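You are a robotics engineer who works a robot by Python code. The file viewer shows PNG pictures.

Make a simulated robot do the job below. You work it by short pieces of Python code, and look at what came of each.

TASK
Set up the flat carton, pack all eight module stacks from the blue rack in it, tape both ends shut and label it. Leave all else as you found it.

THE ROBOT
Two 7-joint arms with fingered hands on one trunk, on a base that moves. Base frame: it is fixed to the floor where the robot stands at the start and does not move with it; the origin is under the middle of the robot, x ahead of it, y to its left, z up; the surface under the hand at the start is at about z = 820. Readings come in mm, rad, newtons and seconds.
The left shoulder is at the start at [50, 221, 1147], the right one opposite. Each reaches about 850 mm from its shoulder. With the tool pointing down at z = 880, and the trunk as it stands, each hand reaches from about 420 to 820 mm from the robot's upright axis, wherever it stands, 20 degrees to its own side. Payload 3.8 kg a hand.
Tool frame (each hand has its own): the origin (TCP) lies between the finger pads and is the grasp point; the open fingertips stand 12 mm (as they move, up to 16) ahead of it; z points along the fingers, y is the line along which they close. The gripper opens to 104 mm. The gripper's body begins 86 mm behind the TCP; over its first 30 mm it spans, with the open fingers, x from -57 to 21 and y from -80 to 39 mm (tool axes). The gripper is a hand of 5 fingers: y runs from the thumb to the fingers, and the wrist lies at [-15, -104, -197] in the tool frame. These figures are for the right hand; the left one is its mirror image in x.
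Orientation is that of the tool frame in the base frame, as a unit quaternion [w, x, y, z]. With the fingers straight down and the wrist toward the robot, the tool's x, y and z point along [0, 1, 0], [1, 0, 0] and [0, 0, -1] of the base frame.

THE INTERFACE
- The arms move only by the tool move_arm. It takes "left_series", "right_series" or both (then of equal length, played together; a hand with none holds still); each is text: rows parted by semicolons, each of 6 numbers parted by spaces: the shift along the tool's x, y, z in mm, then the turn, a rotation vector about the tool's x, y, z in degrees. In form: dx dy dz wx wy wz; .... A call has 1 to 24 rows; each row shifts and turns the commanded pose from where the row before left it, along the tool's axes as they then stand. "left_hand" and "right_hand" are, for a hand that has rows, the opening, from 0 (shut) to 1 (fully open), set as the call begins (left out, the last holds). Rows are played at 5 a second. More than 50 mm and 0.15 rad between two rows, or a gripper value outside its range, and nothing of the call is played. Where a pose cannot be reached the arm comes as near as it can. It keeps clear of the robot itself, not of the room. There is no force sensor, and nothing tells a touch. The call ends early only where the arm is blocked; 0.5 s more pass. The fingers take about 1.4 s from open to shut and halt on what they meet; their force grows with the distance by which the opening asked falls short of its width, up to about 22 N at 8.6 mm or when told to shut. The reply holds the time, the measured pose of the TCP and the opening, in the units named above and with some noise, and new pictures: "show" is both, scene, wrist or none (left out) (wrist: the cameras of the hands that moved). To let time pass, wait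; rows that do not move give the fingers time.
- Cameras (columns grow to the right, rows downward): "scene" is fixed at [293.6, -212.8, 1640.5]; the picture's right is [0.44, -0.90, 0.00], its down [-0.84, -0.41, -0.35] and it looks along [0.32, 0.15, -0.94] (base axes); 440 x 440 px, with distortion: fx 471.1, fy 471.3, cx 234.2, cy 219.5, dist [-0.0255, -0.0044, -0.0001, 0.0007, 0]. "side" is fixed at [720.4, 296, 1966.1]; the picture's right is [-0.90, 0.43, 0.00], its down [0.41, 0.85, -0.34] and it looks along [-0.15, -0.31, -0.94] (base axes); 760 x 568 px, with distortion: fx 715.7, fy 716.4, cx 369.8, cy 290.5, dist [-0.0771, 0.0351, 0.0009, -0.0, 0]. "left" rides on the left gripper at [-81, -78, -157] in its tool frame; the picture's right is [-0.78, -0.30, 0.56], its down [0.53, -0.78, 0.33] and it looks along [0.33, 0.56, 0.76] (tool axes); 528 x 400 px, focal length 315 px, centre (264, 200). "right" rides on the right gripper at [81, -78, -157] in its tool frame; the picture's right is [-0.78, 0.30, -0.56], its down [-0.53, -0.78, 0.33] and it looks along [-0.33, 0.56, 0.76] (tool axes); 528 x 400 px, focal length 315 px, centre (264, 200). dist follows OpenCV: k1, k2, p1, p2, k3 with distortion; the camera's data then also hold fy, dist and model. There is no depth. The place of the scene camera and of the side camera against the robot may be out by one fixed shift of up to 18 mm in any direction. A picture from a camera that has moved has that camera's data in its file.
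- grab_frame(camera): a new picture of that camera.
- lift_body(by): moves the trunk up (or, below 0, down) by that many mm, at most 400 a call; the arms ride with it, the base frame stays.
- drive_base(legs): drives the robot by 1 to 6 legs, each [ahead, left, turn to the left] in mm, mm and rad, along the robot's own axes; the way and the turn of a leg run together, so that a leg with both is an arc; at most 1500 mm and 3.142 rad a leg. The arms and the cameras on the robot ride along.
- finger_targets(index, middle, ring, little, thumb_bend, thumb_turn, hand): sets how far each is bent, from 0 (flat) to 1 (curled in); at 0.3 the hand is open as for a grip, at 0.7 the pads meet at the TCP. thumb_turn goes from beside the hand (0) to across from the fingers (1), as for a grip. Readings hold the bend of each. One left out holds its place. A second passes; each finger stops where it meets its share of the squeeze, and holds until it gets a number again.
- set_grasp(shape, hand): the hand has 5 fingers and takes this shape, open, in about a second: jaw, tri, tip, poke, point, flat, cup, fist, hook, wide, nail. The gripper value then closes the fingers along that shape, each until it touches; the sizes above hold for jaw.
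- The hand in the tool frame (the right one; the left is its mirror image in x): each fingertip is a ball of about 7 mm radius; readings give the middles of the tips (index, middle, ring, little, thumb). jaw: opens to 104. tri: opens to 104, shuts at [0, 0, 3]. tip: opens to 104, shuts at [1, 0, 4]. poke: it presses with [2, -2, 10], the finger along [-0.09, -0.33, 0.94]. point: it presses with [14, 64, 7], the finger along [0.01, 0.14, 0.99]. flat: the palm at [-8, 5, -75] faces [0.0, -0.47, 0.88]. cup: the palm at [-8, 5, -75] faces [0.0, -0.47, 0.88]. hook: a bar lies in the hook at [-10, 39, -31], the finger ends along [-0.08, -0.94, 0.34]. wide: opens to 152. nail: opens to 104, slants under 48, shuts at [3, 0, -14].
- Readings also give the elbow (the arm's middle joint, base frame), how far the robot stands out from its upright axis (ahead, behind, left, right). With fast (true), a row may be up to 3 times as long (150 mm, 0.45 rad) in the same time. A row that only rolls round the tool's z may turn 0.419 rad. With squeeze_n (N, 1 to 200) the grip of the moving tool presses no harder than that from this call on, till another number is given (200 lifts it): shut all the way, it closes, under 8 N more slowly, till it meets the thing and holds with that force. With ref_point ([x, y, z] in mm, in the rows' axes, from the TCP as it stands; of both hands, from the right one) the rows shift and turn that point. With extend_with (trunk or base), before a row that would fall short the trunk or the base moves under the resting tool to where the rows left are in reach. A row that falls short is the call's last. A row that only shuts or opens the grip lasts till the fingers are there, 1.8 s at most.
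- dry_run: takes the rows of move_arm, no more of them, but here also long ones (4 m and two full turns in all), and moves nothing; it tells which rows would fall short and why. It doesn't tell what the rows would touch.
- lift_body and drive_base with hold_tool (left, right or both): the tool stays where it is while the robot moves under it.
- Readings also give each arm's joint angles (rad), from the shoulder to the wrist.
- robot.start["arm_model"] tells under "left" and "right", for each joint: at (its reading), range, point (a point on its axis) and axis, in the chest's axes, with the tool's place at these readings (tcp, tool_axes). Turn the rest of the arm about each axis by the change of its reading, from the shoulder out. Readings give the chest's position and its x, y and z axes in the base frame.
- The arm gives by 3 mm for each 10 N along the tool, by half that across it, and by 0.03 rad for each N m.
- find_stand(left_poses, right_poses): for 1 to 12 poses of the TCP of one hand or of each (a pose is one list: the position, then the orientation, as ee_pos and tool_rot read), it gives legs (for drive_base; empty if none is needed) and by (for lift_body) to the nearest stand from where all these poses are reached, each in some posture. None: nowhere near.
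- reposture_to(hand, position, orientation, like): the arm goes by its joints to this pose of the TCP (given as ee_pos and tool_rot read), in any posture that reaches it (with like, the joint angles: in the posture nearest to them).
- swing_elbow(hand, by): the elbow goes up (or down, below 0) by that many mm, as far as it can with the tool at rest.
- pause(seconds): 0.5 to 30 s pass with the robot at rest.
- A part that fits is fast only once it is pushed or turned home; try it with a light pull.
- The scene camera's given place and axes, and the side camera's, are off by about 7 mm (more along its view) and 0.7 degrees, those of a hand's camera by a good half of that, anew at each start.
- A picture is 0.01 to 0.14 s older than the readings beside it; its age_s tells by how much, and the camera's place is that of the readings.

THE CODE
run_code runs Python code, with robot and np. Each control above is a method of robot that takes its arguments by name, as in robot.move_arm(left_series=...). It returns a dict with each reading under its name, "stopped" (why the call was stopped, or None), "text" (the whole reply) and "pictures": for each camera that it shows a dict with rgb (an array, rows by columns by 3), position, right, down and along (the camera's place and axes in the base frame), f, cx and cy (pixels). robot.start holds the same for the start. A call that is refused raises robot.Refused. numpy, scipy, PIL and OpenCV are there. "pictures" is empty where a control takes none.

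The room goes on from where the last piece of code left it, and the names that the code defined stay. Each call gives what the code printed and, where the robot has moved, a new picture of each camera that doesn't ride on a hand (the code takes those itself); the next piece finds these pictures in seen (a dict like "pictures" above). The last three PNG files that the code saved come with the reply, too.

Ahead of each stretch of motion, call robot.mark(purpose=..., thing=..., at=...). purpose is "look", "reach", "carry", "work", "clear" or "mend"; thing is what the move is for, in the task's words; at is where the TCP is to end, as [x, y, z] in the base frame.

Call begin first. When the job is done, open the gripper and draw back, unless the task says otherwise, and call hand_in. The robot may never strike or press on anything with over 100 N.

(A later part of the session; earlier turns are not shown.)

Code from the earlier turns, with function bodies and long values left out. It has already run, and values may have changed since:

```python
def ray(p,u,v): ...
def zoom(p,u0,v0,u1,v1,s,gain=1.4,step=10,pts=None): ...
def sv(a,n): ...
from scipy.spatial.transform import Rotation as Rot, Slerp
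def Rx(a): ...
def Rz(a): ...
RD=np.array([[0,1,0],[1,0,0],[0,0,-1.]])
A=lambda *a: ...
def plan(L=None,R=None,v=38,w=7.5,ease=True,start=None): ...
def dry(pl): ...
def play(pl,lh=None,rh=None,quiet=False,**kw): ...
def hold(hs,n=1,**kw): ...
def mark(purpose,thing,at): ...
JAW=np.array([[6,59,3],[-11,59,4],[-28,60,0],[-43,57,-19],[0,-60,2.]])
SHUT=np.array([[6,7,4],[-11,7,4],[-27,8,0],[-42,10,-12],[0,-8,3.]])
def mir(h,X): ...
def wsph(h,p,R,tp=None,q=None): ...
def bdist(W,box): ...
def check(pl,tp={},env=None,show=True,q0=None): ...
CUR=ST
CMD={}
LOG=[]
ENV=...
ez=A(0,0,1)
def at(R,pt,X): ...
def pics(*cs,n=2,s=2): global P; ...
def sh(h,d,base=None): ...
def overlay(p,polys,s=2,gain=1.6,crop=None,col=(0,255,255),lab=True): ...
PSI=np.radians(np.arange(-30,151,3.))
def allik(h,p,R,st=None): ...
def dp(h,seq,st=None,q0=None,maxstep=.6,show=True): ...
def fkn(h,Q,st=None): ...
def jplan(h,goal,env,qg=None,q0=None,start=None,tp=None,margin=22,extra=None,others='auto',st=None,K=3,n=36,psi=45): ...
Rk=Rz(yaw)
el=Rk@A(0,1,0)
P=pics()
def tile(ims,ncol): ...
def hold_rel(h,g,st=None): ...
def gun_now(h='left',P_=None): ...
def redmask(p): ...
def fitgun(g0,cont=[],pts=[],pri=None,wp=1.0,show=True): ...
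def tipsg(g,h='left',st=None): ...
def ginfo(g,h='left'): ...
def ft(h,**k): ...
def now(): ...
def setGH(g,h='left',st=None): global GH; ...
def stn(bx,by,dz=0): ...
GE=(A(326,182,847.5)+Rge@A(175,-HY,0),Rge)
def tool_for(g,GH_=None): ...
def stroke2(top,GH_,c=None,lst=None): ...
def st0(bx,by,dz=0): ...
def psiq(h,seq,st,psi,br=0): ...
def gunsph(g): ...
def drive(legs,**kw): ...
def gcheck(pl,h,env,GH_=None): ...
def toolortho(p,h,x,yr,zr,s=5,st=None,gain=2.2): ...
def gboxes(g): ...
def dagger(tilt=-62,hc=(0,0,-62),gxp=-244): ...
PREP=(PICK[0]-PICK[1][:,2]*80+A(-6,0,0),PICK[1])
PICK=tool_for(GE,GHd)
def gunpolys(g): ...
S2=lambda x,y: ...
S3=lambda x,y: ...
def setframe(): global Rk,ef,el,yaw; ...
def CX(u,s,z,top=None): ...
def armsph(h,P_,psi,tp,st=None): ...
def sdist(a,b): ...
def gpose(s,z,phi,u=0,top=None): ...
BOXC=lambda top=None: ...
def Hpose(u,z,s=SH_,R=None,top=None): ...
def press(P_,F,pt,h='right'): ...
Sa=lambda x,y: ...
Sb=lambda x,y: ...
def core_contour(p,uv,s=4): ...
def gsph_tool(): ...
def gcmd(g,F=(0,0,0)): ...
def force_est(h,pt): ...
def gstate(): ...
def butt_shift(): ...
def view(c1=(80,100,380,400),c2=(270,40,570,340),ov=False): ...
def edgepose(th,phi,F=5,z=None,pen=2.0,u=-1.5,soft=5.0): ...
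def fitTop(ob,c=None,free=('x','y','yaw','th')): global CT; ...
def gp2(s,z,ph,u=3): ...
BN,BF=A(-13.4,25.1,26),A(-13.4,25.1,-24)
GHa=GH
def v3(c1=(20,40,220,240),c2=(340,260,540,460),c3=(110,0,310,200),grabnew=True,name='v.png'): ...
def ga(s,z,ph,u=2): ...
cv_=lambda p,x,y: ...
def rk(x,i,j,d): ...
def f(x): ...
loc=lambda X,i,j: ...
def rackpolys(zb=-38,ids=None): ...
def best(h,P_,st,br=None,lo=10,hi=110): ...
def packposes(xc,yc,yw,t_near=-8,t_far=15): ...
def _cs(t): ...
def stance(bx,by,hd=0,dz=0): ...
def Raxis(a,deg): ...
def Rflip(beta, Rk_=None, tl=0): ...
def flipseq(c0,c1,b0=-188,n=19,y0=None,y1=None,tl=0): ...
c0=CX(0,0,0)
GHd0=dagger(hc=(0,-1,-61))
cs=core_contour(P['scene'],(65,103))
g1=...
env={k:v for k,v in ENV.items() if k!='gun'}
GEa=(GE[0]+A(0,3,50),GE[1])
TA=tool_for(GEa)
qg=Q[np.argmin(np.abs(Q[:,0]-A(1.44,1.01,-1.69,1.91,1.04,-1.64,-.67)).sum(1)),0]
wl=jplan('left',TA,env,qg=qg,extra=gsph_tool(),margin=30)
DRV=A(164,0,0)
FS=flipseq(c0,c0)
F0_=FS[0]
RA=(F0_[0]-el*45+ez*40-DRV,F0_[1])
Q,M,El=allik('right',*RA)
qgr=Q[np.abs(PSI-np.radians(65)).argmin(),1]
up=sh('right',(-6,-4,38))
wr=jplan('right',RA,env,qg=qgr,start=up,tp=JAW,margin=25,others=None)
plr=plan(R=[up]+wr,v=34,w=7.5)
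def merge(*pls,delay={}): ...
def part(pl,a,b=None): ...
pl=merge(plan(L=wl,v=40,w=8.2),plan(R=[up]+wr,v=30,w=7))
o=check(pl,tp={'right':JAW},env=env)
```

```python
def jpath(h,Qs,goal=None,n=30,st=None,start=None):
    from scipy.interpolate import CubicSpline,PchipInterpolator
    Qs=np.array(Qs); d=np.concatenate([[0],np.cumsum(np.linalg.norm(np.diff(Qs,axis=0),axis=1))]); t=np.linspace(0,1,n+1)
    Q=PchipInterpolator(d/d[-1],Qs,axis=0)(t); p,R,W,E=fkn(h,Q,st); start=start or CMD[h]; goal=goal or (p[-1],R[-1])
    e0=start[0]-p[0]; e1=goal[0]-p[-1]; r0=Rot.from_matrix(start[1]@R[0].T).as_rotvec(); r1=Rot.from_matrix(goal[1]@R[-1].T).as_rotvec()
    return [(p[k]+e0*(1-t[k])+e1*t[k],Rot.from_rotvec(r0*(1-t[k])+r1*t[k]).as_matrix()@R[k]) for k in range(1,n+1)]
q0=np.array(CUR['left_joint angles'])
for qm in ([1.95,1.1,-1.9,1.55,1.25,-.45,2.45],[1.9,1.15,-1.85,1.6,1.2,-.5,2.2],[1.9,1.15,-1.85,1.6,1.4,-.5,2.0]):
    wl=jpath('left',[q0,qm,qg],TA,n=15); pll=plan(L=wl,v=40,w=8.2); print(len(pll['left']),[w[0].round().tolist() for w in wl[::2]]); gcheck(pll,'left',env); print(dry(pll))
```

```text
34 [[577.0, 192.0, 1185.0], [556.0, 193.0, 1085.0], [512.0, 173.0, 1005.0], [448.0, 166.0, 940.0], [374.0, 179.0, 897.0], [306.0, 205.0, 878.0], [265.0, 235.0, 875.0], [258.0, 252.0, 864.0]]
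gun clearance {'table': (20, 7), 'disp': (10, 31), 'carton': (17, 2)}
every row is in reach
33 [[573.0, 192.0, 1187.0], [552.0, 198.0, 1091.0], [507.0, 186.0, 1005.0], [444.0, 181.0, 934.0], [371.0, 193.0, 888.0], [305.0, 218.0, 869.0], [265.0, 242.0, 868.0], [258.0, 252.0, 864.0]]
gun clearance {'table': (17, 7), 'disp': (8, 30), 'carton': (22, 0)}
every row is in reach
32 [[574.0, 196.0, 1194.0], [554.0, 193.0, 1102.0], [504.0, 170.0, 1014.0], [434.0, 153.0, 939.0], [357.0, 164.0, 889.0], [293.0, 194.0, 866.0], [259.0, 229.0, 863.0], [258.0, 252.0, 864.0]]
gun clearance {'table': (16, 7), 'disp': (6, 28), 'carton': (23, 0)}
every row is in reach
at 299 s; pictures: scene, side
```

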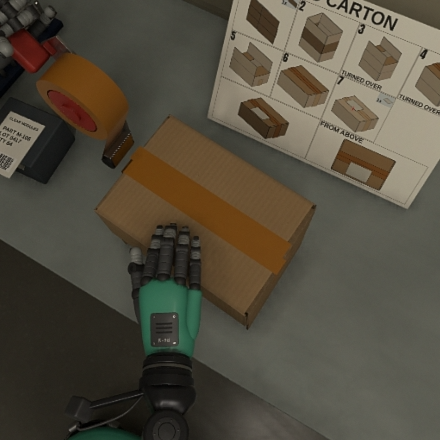

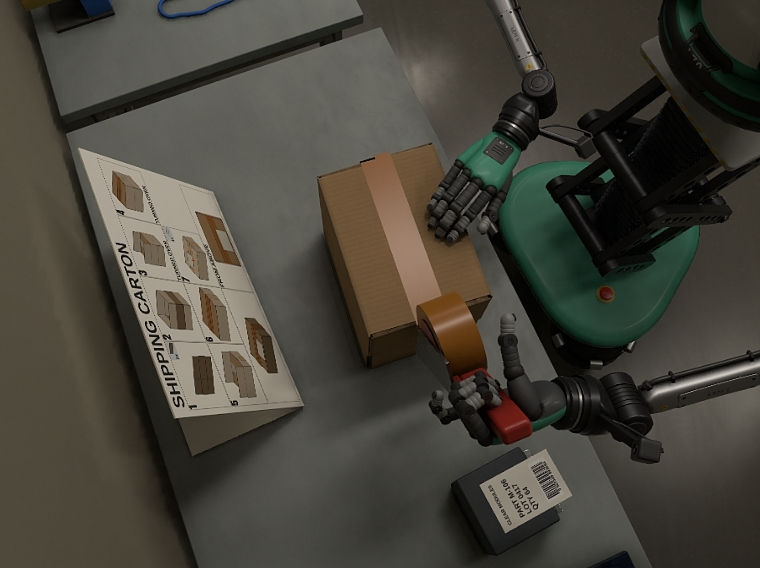

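```python
for qm in ([2.1,1.1,-1.95,1.55,1.2,-.45,2.45],[2.15,1.15,-1.9,1.6,1.1,-.5,2.35]):
    for bump in (0,35):
        wl=jpath('left',[q0,qm,qg],TA,n=15); wl=[(p+A(-10,-8,bump)*np.sin(np.pi*(k+1)/15)*(bump>0),R) for k,(p,R) in enumerate(wl)]
        pll=plan(L=wl,v=40,w=8.2); print(qm,bump,len(pll['left']),[gun_now(P_=w)[0].round().tolist() for w in wl[::2]]); gcheck(pll,'left',env); print(dry(pll))
```

```text
[2.1, 1.1, -1.95, 1.55, 1.2, -0.45, 2.45] 0 34 [[492.0, 137.0, 963.0], [410.0, 210.0, 925.0], [344.0, 273.0, 928.0], [293.0, 354.0, 970.0], [296.0, 417.0, 1050.0], [377.0, 413.0, 1110.0], [488.0, 315.0, 1064.0], [499.0, 144.0, 897.0]]
gun clearance {'disp': (17, 31), 'carton': (22, 0)}
every row is in reach
[2.1, 1.1, -1.95, 1.55, 1.2, -0.45, 2.45] 35 34 [[490.0, 135.0, 970.0], [404.0, 206.0, 946.0], [336.0, 266.0, 958.0], [284.0, 346.0, 1004.0], [286.0, 409.0, 1083.0], [369.0, 407.0, 1136.0], [484.0, 312.0, 1078.0], [499.0, 144.0, 897.0]]
gun clearance {'disp': (20, 31), 'carton': (21, 0)}
every row is in reach
[2.15, 1.15, -1.9, 1.6, 1.1, -0.5, 2.35] 0 34 [[499.0, 144.0, 976.0], [433.0, 239.0, 959.0], [369.0, 308.0, 968.0], [314.0, 381.0, 1010.0], [307.0, 435.0, 1088.0], [381.0, 424.0, 1143.0], [491.0, 321.0, 1086.0], [499.0, 144.0, 897.0]]
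gun clearance {'disp': (19, 31), 'carton': (26, 0)}
every row is in reach
[2.15, 1.15, -1.9, 1.6, 1.1, -0.5, 2.35] 35 34 [[496.0, 143.0, 983.0], [427.0, 235.0, 980.0], [360.0, 301.0, 998.0], [304.0, 373.0, 1045.0], [298.0, 428.0, 1121.0], [374.0, 418.0, 1169.0], [487.0, 318.0, 1100.0], [499.0, 144.0, 897.0]]
gun clearance {'disp': (22, 31), 'carton': (24, 0)}
every row is in reach
at 299 s; pictures: scene, side
```

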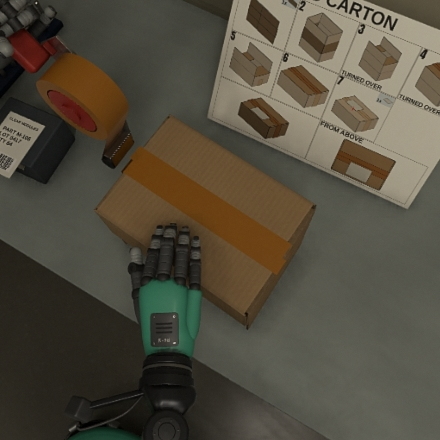

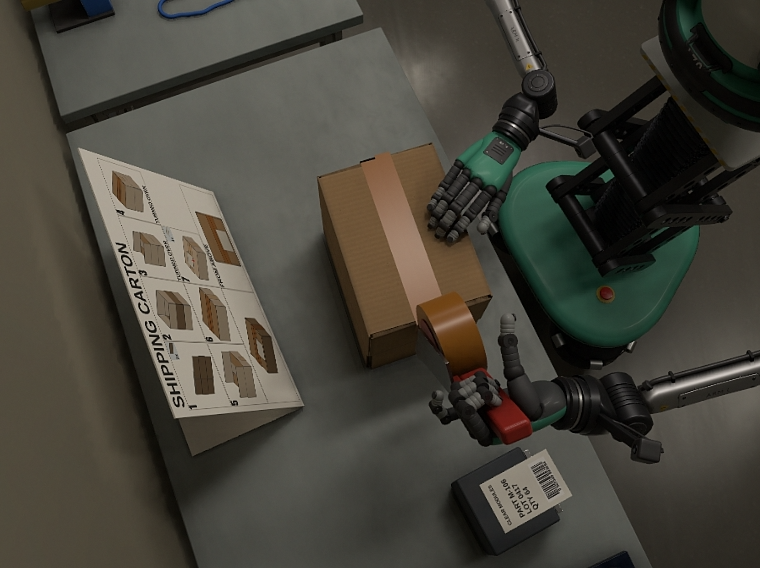

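```python
def plen(pl_,h='left'):
    g=np.array([gun_now(P_=w)[0] for w in pl_[h]]); return round(np.linalg.norm(np.diff(g,axis=0),axis=1).sum())
print('wide',plen(pll))
Q,M,El=allik('left',*TA)
for ps in (70,90):
  for br in (1,0):
    qb=Q[np.abs(PSI-np.radians(ps)).argmin(),br]
    w_=jplan('left',TA,env,qg=qb,extra=gsph_tool(),margin=30); p_=plan(L=w_,v=40,w=8.2)
    print(ps,br,len(p_['left']),plen(p_),[gun_now(P_=w)[0].round().tolist() for w in w_]); gcheck(p_,'left',env); print(dry(p_)[:200])
```

```text
wide 980
jplan left len 1189 mm 256 deg clear short by 15 min 15 qg [ 0.87  0.97 -0.89  1.98 -2.35  1.97  2.27]
70 1 34 1293 [[470.0, 211.0, 891.0], [344.0, 234.0, 875.0], [286.0, 268.0, 834.0], [261.0, 325.0, 741.0], [205.0, 346.0, 601.0], [164.0, 239.0, 493.0], [499.0, 144.0, 897.0]]
gun clearance {'table': (-46, 30), 'disp': (27, 33), 'carton': (28, 0)}
every row is in reach
jplan left len 526 mm 234 deg clear short by 2 min 17 qg [ 0.87  0.97 -0.89  1.98  0.8  -1.97 -0.88]
70 0 30 766 [[474.0, 200.0, 940.0], [428.0, 320.0, 954.0], [426.0, 400.0, 1009.0], [467.0, 400.0, 1061.0], [519.0, 322.0, 1071.0], [537.0, 211.0, 1021.0], [499.0, 144.0, 897.0]]
gun clearance {'disp': (26, 28), 'carton': (23, 0)}
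left hand would fall short: row 4, 5, 6, 7, 8, 9, 10, 11 (row 4: joint 3, 7 at its end (1 is at the shoulder); short by 9.0 mm and 0.07 rad; another posture of the arm reaches the last pose; with exte
jplan left len 517 mm 213 deg clear short by 1 min 17 qg [ 1.46  1.08 -1.58  1.98 -2.07  1.74  2.44]
90 1 27 536 [[525.0, 205.0, 944.0], [530.0, 299.0, 945.0], [538.0, 353.0, 967.0], [553.0, 344.0, 991.0], [562.0, 276.0, 996.0], [543.0, 186.0, 966.0], [499.0, 144.0, 897.0]]
gun clearance {'disp': (26, 25), 'carton': (27, 0)}
every row is in reach
jplan left len 531 mm 234 deg clear short by 1 min 17 qg [ 1.46  1.08 -1.58  1.98  1.07 -1.74 -0.7 ]
90 0 30 760 [[477.0, 198.0, 942.0], [427.0, 314.0, 950.0], [419.0, 393.0, 1002.0], [458.0, 397.0, 1058.0], [511.0, 322.0, 1075.0], [532.0, 212.0, 1023.0], [499.0, 144.0, 897.0]]
gun clearance {'disp': (26, 28), 'carton': (23, 0)}
left hand would fall short: row 4, 5, 6, 7, 8, 9, 10, 11 (row 4: joint 3, 7 at its end (1 is at the shoulder); short by 9.0 mm and 0.07 rad; another posture of the arm reaches the last pose; with exte
at 299 s; pictures: scene, side
```

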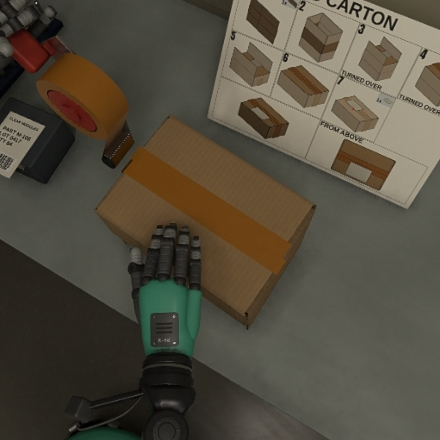

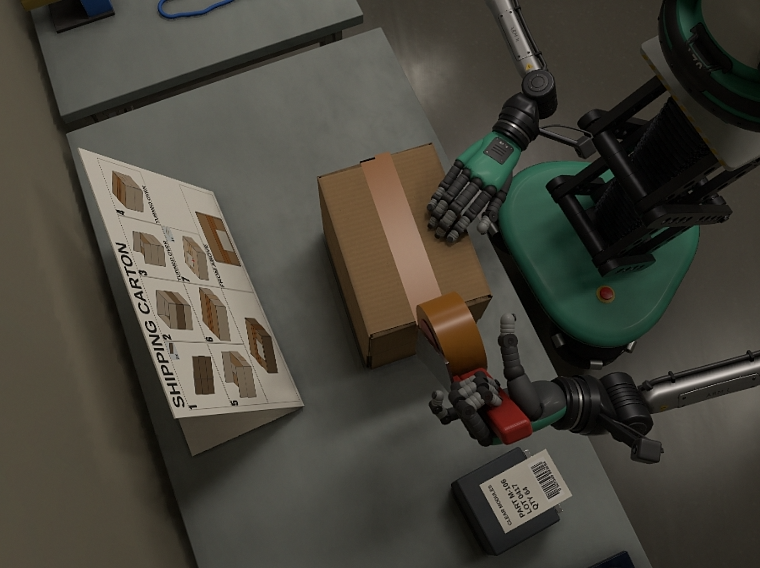

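```python
qb=Q[np.abs(PSI-np.radians(90)).argmin(),1]
w_=jplan('left',TA,env,qg=qb,extra=gsph_tool(),margin=30); w_=[(p+A(0,0,32)*np.sin(np.pi*(k+1)/7),R) for k,(p,R) in enumerate(w_)]
pl=merge(plan(L=w_,v=40,w=8.0),plan(R=[up]+wr,v=30,w=7))
gcheck(pl,'left',env); d=dry(pl); print(len(pl['left']),d)
assert 'every row' in d
mark('carry','tape gun',TA[0])
play(part(pl,0,5),quiet=True); play(part(pl,5),rh=1.0)
view((40,40,340,340),(380,230,680,530),ov=True)
```

```text
jplan left len 517 mm 213 deg clear short by 1 min 17 qg [ 1.46  1.08 -1.58  1.98 -2.07  1.74  2.44]
gun clearance {'disp': (26, 26), 'carton': (27, 0)}
28 every row is in reach
left t=307.1 pos [256.7 252.4 864.3] err [-1.32  0.72  0.55] rot err [0.32 1.14 0.07] w 72.6 bend [0.99, 0.99, 0.97, 0.53, 0.0, 1.0] q [ 1.95  0.99 -2.15  1.98 -1.87  1.53  2.54]
right t=307.1 pos [ 297.7 -236.8  980.2] err [ 1.01  1.11 -0.85] rot err [-0.21  0.18  0.08] w 95.8 bend [0.0, 0.0, 0.0, 0.02, 0.7, 0.0] q [ 0.93  0.83 -0.85  1.31 -0.43  1.76  0.08]
butt [ -0.6   2.6 233. ] right tips [[-258.0, -232.0, -33.0], [-266.0, -229.0, -10.0], [-253.0, -233.0, 10.0], [-228.0, -242.0, 29.0], [-224.0, -256.0, -68.0]]
at 307 s; pictures: scene, side, v.png
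```

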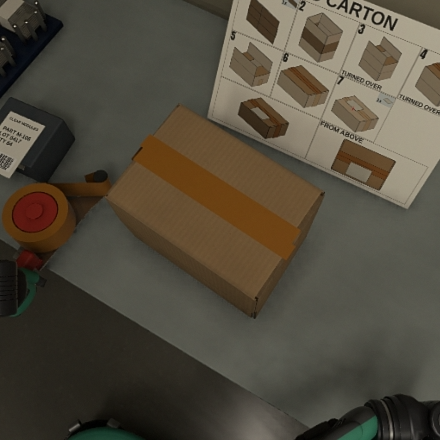

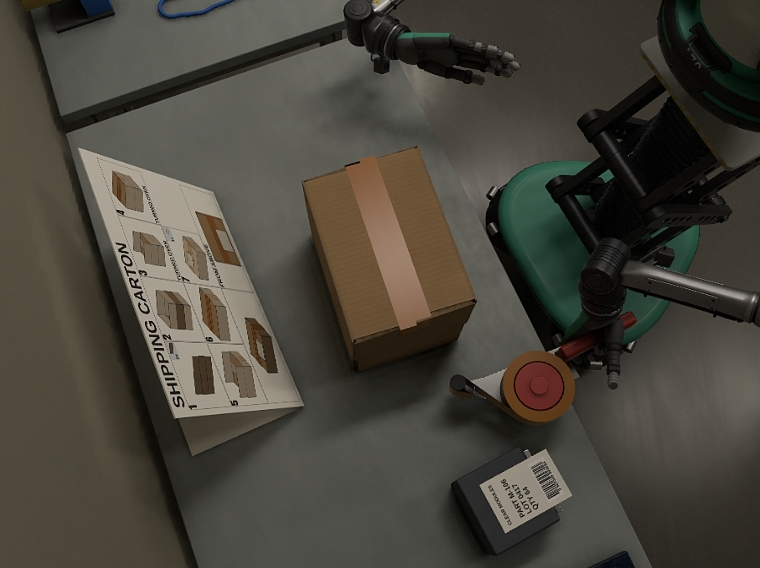

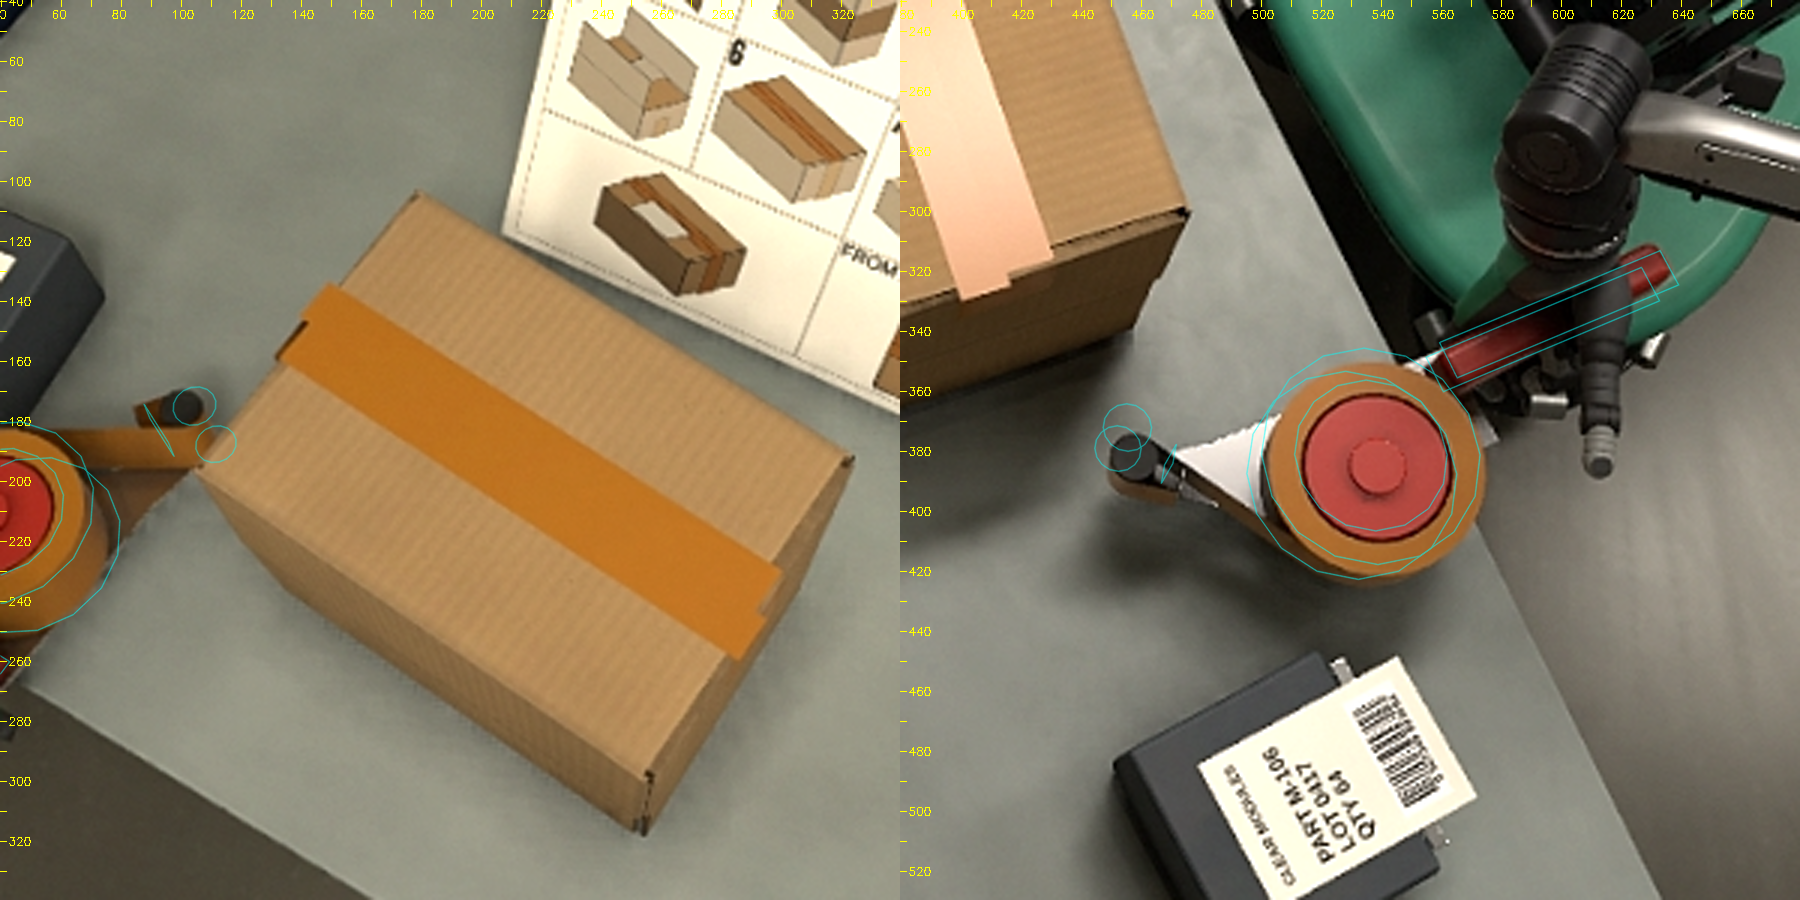

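```python
pics(n=8)
sv(zoom(P['side'],340,280,490,380,10,5),'v.png')
sv(zoom(P['right'],0,0,528,400,3,1.8),'w.png')
sv(zoom(P['left'],0,0,528,400,3,1.8),'x.png')
```

```text
at 307 s; pictures: v.png, w.png, x.png
```

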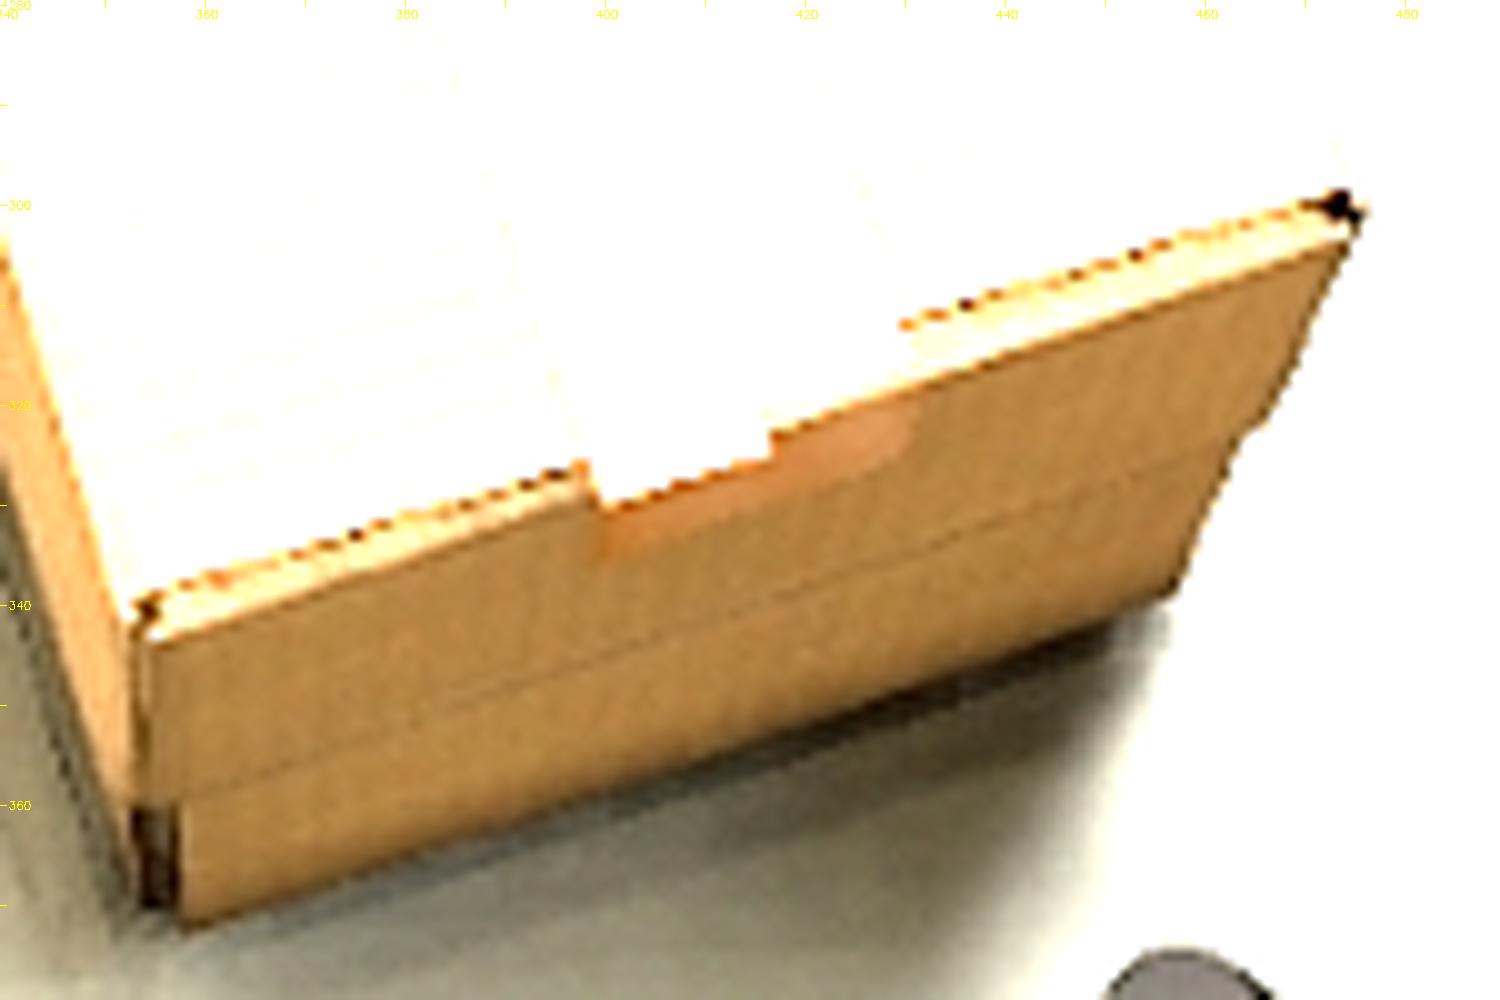

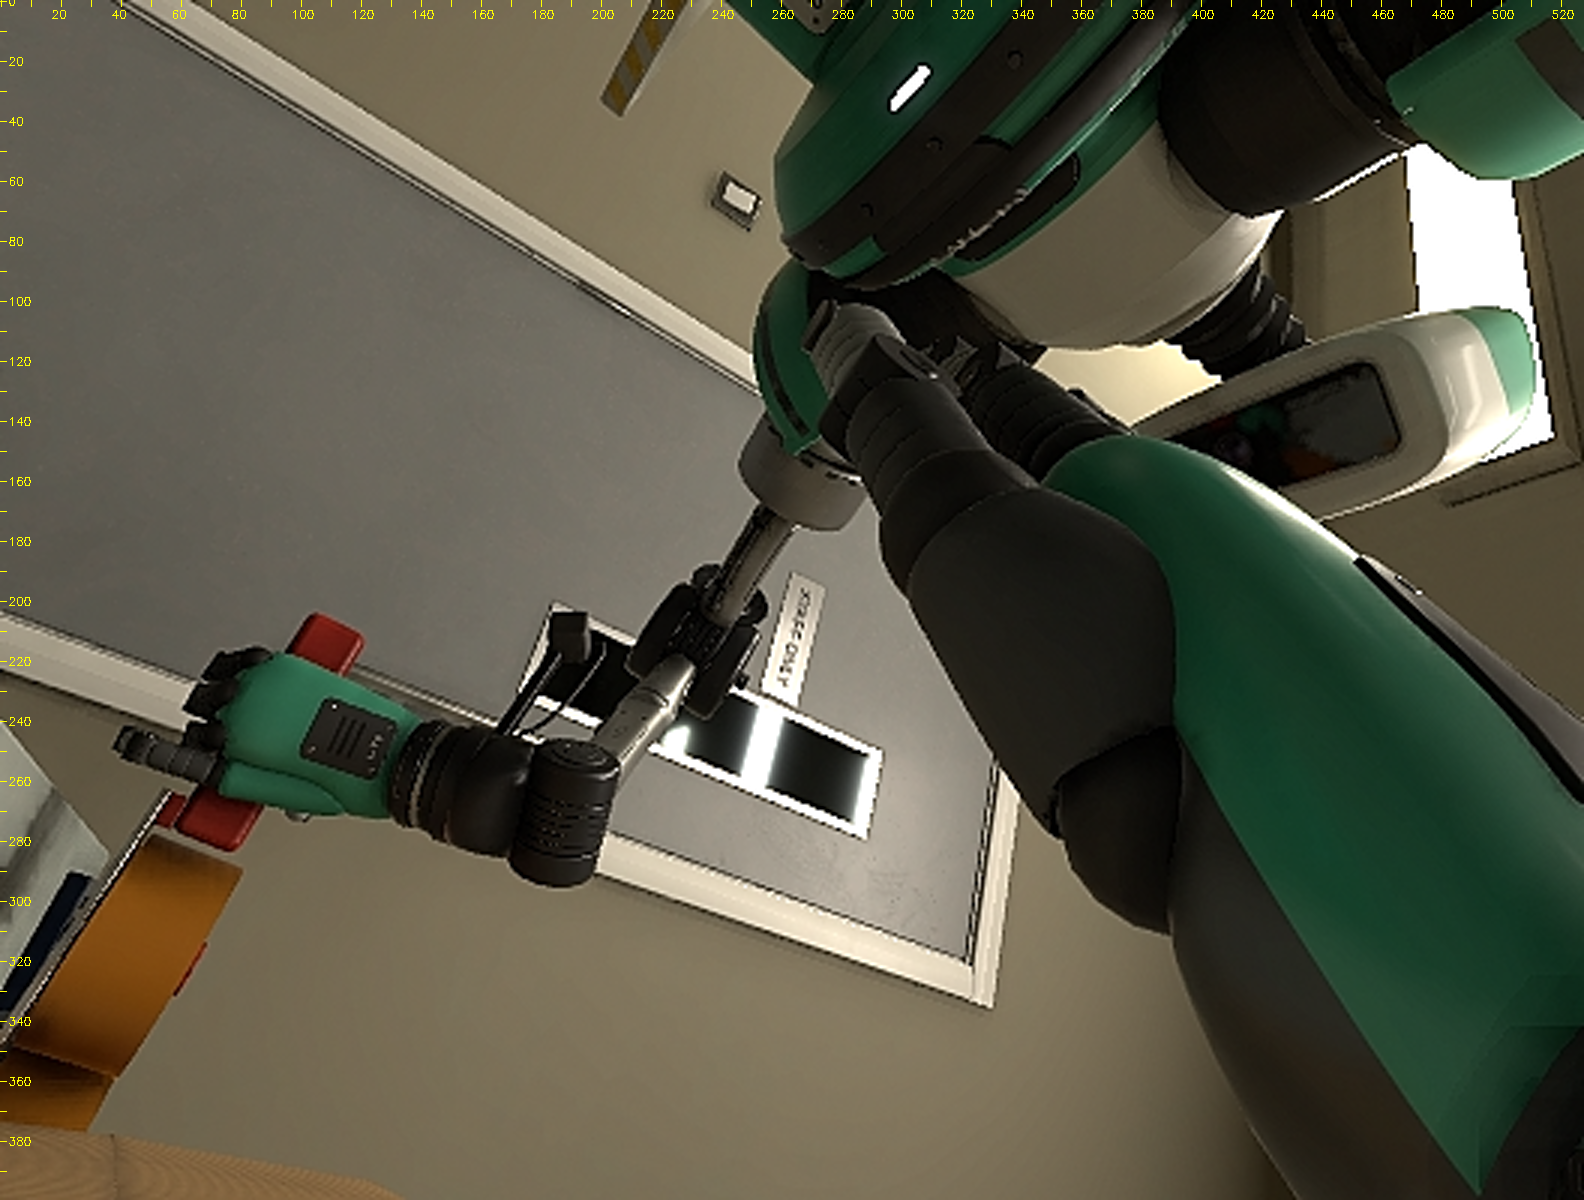

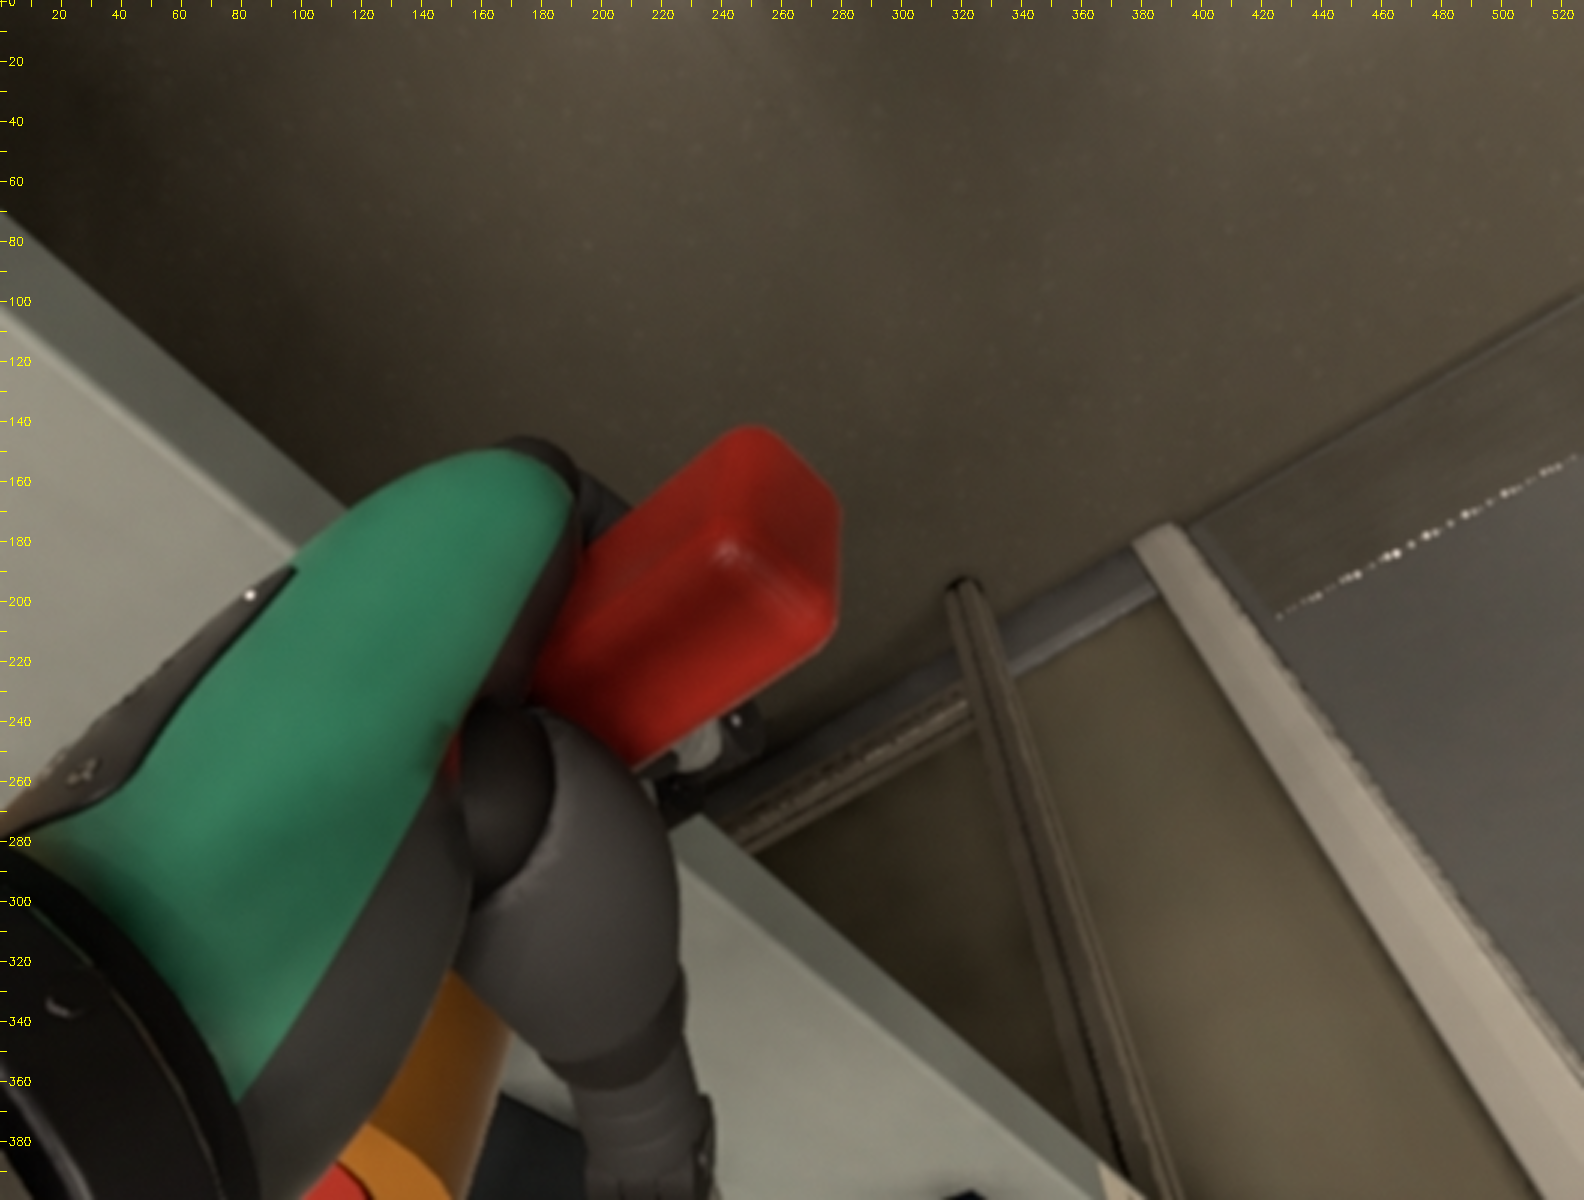

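```python
S_,D_=P['scene'],P['side']
fitTop([(S_,'B',2,105,196),(S_,'B',3,255.5,298.5),(S_,'C',2,323,193),(S_,'C',3,178.5,104),(D_,'C',3,353.5,340.5),(D_,'C',2,303.5,181.5),(D_,'B',3,417,147),(D_,'B',2,474.5,300)],free=('x','y','yaw','th','z'))
def onplane(p,u,v,X0,n):
    d=ray(p,u,v); d=d[1] if isinstance(d,tuple) else np.ravel(d); return p['position']+d*((X0-p['position'])@n)/(d@n)
for uv in [(399.5,335.3),(430,324.3),(354,343.5),(475,303),(357,359.5),(463,323)]: print((Rk.T@(onplane(D_,*uv,CX(0,132,0),el)-CX(0,0,0))).round())
cs=core_contour(S_,(25,212)); cd=core_contour(D_,(525,385))
g1=fitgun(gun_now(),[(S_,cs),(D_,cd)],[(S_,A(0,0,27),100,175.3),(D_,A(0,0,27),457.3,381.7)],wp=1.5)
setGH(g1); ginfo(g1); print(g1[0],g1[1].round(3))
view((0,100,200,300),(430,290,630,490),ov=True)
```

```text
fit rms 0.64 t [514.51 -58.62 957.79] th 92.0 {'x': 26.4, 'y': -5.7, 'yaw': -0.5, 'th': -0.2, 'z': -3.2}
yaw -8.7 [514.51 -58.62 957.79] {'Ap': 95, 'Dp': 100, 'Bp': 90, 'Cp': 92, 'Bm': 1, 'Cm': -1} 92.0
[ 21. 132. -53.]
[-25. 132. -43.]
[ 89. 132. -24.]
[-88. 132.  -1.]
[  86.  132. -122.]
[-82. 132. -93.]
gun fit cost 3.53 roller [496.  156.4 877.1] turn (gun axes) [-3.7  5.8  3.2]
handle front [ 75.  -0. -68.] butt [-53. -13. -79.] gx [0.99 0.09 0.08] gy [-0.03 -0.41  0.91] gz [ 0.12 -0.91 -0.4 ]
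tips in gun frame [[-248.0, 46.0, -9.0], [-232.0, 47.0, -3.0], [-220.0, 47.0, 3.0], [-196.0, 49.0, -53.0], [-204.0, 107.0, 36.0]]
[495.99 156.4  877.11] [[ 0.99  0.01  0.12]
 [-0.01  1.    0.06]
 [-0.12 -0.06  0.99]]
butt [ -0.6   2.6 234. ] right tips [[-283.0, -233.0, -33.0], [-291.0, -230.0, -10.0], [-278.0, -233.0, 10.0], [-253.0, -242.0, 29.0], [-249.0, -256.0, -68.0]]
at 307 s; pictures: v.png
```

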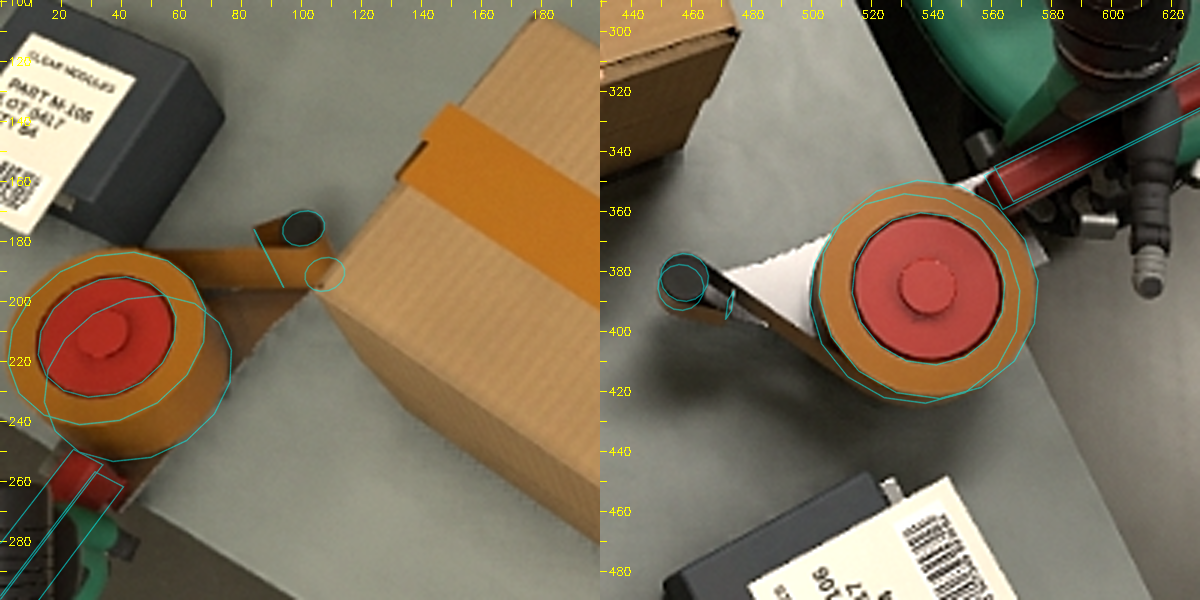

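```python
Tm=tool_for((GE[0]+A(0,6,0),GE[1]))
Tb=(TA[0]-A(0,0,49),TA[1])
TD=((Tm[0]+Tb[0])/2,Rot.from_matrix([Tm[1],Tb[1]]).mean().as_matrix())
print(Tm[0],Tb[0],TD[0])
pl=plan(L=[TD],v=13,w=3); check(pl,env=env)
mark('carry','tape gun',TD[0]); play(pl)
mark('clear','tape gun',TD[0]); hold(['left'],1,lh=0.9)
view((0,100,200,300),(430,290,630,490),ov=True)
```

```text
[268.47 258.42 810.67] [258.02 251.68 814.75] [263.25 255.05 812.71]
left 5 rows, ik err 0.2 q [ 1.81  0.97 -2.15  1.94 -2.05  1.44  2.61] {'table': (12, 'finger', 4)}
hand-hand 313 at row 4
left t=308.6 pos [263.2 254.  813.5] err [-0.05 -1.05  0.79] rot err [-0.55 -0.6   0.42] w 72.6 bend [0.99, 0.99, 0.98, 0.53, 0.0, 1.0] q [ 1.84  0.99 -2.17  1.96 -2.04  1.44  2.62]
left t=310.5 pos [264.1 254.2 812.4] err [ 0.85 -0.85 -0.31] rot err [-0.    0.13  0.1 ] w 96.5 bend [0.33, 0.35, 0.35, 0.36, 0.32, 0.91] q [ 1.83  0.98 -2.17  1.95 -2.03  1.44  2.61]
butt [  3.5   2.2 691.4] right tips [[-283.0, -233.0, -32.0], [-291.0, -230.0, -10.0], [-278.0, -234.0, 10.0], [-253.0, -243.0, 29.0], [-249.0, -257.0, -68.0]]
at 311 s; pictures: scene, side, v.png
```

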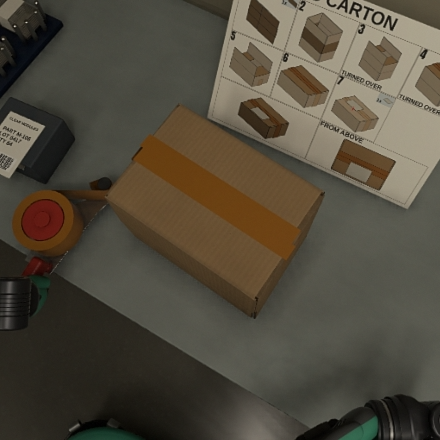

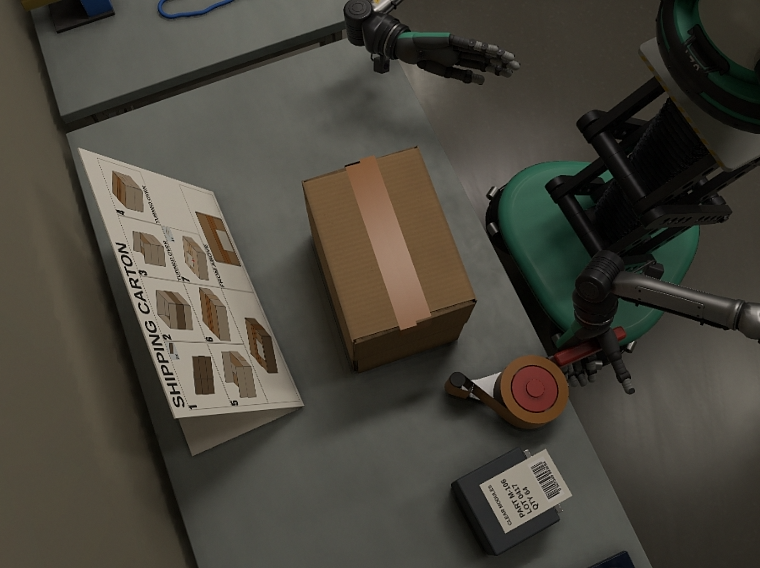

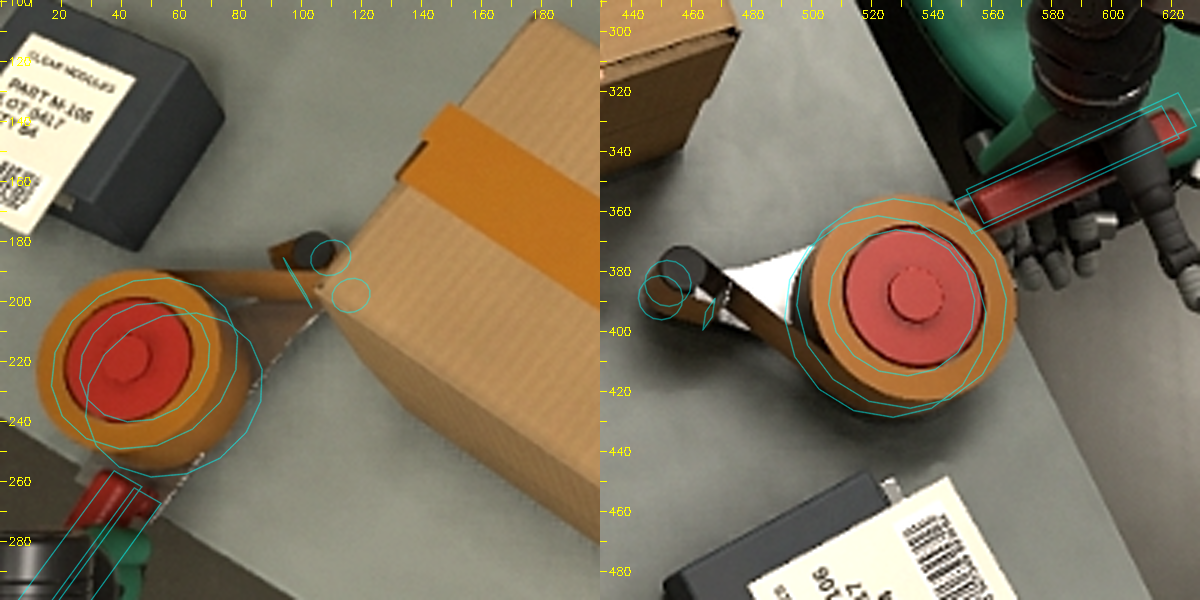

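```python
def fitflat(g0,cont,pts):
    return fitgun(g0,cont,pts,wp=1.5,pri=lambda g:np.concatenate([g[1][2,:2]*200,[(g[0][2]-847.5)*.5]]))
S_,D_=P['scene'],P['side']
GE2=fitflat(GE,[(S_,core_contour(S_,(30,220))),(D_,core_contour(D_,(520,390)))],[(S_,A(0,0,27),104,182.5),(D_,A(0,0,27),456.5,379.3)]); print(np.degrees(np.arctan2(GE2[1][1,0],GE2[1][0,0])))
ginfo(GE2)
env={k:v for k,v in ENV.items() if k!='gun'}; env.update(gboxes(GE2)); print(list(env)); env['carton']=BOXC()
c0=CX(0,0,0)
def Rtail(K,dl=50,yw=-15): return K@Rz(yw)@Rx(-dl)@RD
IDXL=A(-6.4,57.8,3.0)
def tailpose(K,c,off): return at(Rtail(K),IDXL,c+K@A(0,132+7+off,0))
print(Rtail(Rk)[:,2])
stF=stance(15,-103,0,0)
for z in (946,990,888):
    T=tailpose(Rk,A(c0[0],c0[1],z),0); print(z,[psiq('left',[T],stF,ps,0)[0] for ps in (30,60,90)],[psiq('left',[T],stF,ps,1)[0] for ps in (60,)])
    W,N=armsph('left',T,60,mir('left',JAW),stF); print({n:(round(bdist(W,b).min()),N[bdist(W,b).argmin()]) for n,b in env.items() if bdist(W,b).min()<40})
q,m=dp('right',flipseq(c0,c0),stF); print(q[::3].round(2))
```

```text
gun fit cost 13.70 roller [495.9 152.8 854.9] turn (gun axes) [-0.1 -0.1  1.4]
-2.5720746622565174
handle front [ 72.  -8. -70.] butt [-56. -14. -76.] gx [1.   0.05 0.05] gy [-0.03 -0.44  0.9 ] gz [ 0.07 -0.9  -0.43]
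tips in gun frame [[-239.0, 73.0, -93.0], [-223.0, 72.0, -91.0], [-207.0, 67.0, -87.0], [-191.0, 52.0, -79.0], [-248.0, 119.0, 7.0]]
['table', 'disp', 'board', 'rack', 'ghandle', 'groll', 'gfront', 'gplate']
[-0.31 -0.7  -0.64]
946 [(0.59, [1.6, -1.4, 0.1]), (0.74, [2.0, -1.1, 0.0]), (0.25, [2.6, -0.8, -0.3])] [(-0.1, [-1.1, 1.1, -3.1])]
{'carton': (0, 'tip')}
990 [(0.56, [1.7, -1.5, 0.2]), (0.71, [2.1, -1.1, 0.1]), (0.23, [2.6, -0.8, -0.2])] [(-0.02, [-1.1, 1.1, -3.0])]
{'carton': (0, 'tip')}
888 [(0.63, [1.6, -1.4, 0.0]), (0.81, [2.0, -1.0, -0.1]), (0.26, [2.6, -0.7, -0.4])] [(-0.06, [-1.1, 1.0, 3.1])]
{'table': (37, 'tip'), 'disp': (39, 'palm'), 'groll': (14, 'ttip'), 'gfront': (4, 'ttip'), 'carton': (0, 'tip')}
right cost 0.8 minmargin 0.29 at 0 maxstep 0.20 psi [66. 66. 66. 66. 66. 69. 72. 78. 78. 81.]
[[ 1.01  0.71 -1.02  1.18 -0.43  1.72 -0.03]
 [ 1.09  0.84 -0.98  1.42 -0.63  1.59 -0.28]
 [ 1.04  0.95 -0.91  1.64 -0.9   1.4  -0.58]
 [ 0.85  1.05 -0.85  1.84 -1.17  1.07 -0.92]
 [ 0.7   1.17 -0.76  2.06 -1.42  0.73 -1.12]
 [ 0.6   1.25 -0.85  2.14 -1.71  0.25 -1.35]
 [ 0.56  1.16 -1.07  1.97 -2.06 -0.28 -1.59]]
at 311 s; pictures: none, as the robot has not moved
```

```python
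g_=fitgun(GE2,[(S_,core_contour(S_,(30,220))),(D_,core_contour(D_,(520,390)))],[(S_,A(0,0,27),104,182.5),(D_,A(0,0,27),456.5,379.3)],wp=1.5); print(g_[1].round(3))
def jawtips(h,o): return mir(h,SHUT+(JAW-SHUT)*o)
cE=A(c0[0],c0[1],888)
out=[]
for op in (1.0,.6):
  tp=jawtips('left',op)
  for dl in (35,45,55,65):
    for yw in (-10,-25,-40):
      for tl in (-20,-10,0,10,20):
        R=Rk@Rz(yw)@Rx(-dl)@RD@Rx(-tl); off=(tp@R.T)@el; off=off-off[0]
        if off[1:4].min()<5 or off[4]<22: continue
        T=at(R,tp[0],cE+el*139); W,N=armsph('left',T,80,tp,stF)
        cl=min(bdist(W,b).min() for n,b in env.items() if n!='carton')
        body=min(((W[i,:3]-cE)@el-132-W[i,3]) for i in range(len(W)) if N[i] in('palm','cam','flange','thumb','wrist'))
        ms=[]
        for z in (888,990):
            Q,M,El=allik('left',*at(R,tp[0],cE+el*139+ez*(z-888)),stF); ms.append([M[np.abs(PSI-np.radians(ps)).argmin(),1] for ps in (70,85,100)])
        out.append((round(float(np.min(ms,0)[1]),2),op,dl,yw,tl,round(cl),round(body),off.round().tolist(),np.min(ms,0).round(2).tolist()))
out.sort(reverse=True)
for o in [o for o in out if o[5]>14 and o[6]>18][:14]: print(o)
```

```text
gun fit cost 6.34 roller [496.  150.7 862.3] turn (gun axes) [-2.9 -2.3 -0.6]
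[[ 1.    0.06 -0.04]
 [-0.05  1.    0.06]
 [ 0.04 -0.05  1.  ]]
(0.26, 1.0, 45, -40, -20, 24, 49, [0.0, 9.0, 18.0, 34.0, 97.0], [0.17, 0.26, 0.33])
(0.26, 1.0, 35, -40, -20, 30, 39, [0.0, 10.0, 21.0, 37.0, 94.0], [0.18, 0.26, 0.36])
(0.25, 0.6, 35, -40, -20, 18, 24, [0.0, 11.0, 21.0, 34.0, 62.0], [0.18, 0.25, 0.34])
(0.14, 1.0, 55, -25, -20, 18, 67, [0.0, 8.0, 19.0, 39.0, 81.0], [0.03, 0.14, 0.26])
(0.11, 1.0, 55, -40, -20, 18, 58, [0.0, 7.0, 15.0, 31.0, 100.0], [0.07, 0.11, 0.11])
(0.08, 1.0, 45, -25, -20, 24, 57, [0.0, 10.0, 23.0, 43.0, 78.0], [-0.02, 0.08, 0.21])
(0.0, 1.0, 35, -25, -20, 30, 46, [0.0, 12.0, 26.0, 45.0, 73.0], [-0.09, 0.0, 0.12])
(-0.0, 0.6, 35, -25, -20, 18, 34, [0.0, 12.0, 26.0, 43.0, 49.0], [-0.09, -0.0, 0.11])
(-0.05, 1.0, 55, -10, -20, 18, 69, [0.0, 9.0, 21.0, 44.0, 56.0], [-0.1, -0.05, 0.12])
(-0.05, 0.6, 55, -10, -20, 15, 54, [0.0, 9.0, 21.0, 41.0, 38.0], [-0.1, -0.05, 0.1])
(-0.06, 1.0, 35, -10, -10, 16, 47, [0.0, 13.0, 29.0, 52.0, 37.0], [0.02, -0.06, -0.13])
(-0.06, 0.6, 35, -10, -10, 22, 37, [0.0, 13.0, 29.0, 50.0, 26.0], [0.02, -0.06, -0.11])
(-0.09, 1.0, 35, -10, -20, 30, 48, [0.0, 13.0, 28.0, 51.0, 48.0], [-0.01, -0.09, -0.14])
(-0.09, 0.6, 35, -10, -20, 24, 41, [0.0, 13.0, 28.0, 48.0, 33.0], [-0.02, -0.09, -0.13])
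at 311 s; pictures: none, as the robot has not moved
```

```python
pics(n=4)
gf=(A(496,151.5,847.5),Rz(-3))
sv(tile([overlay(P['right'],gunpolys(gf),6,2.2,(0,200,170,400)),overlay(P['left'],gunpolys(gf),3,2.2,(0,0,340,400))],2),'v.png')
```

```text
at 311 s; pictures: none, as the robot has not moved
```

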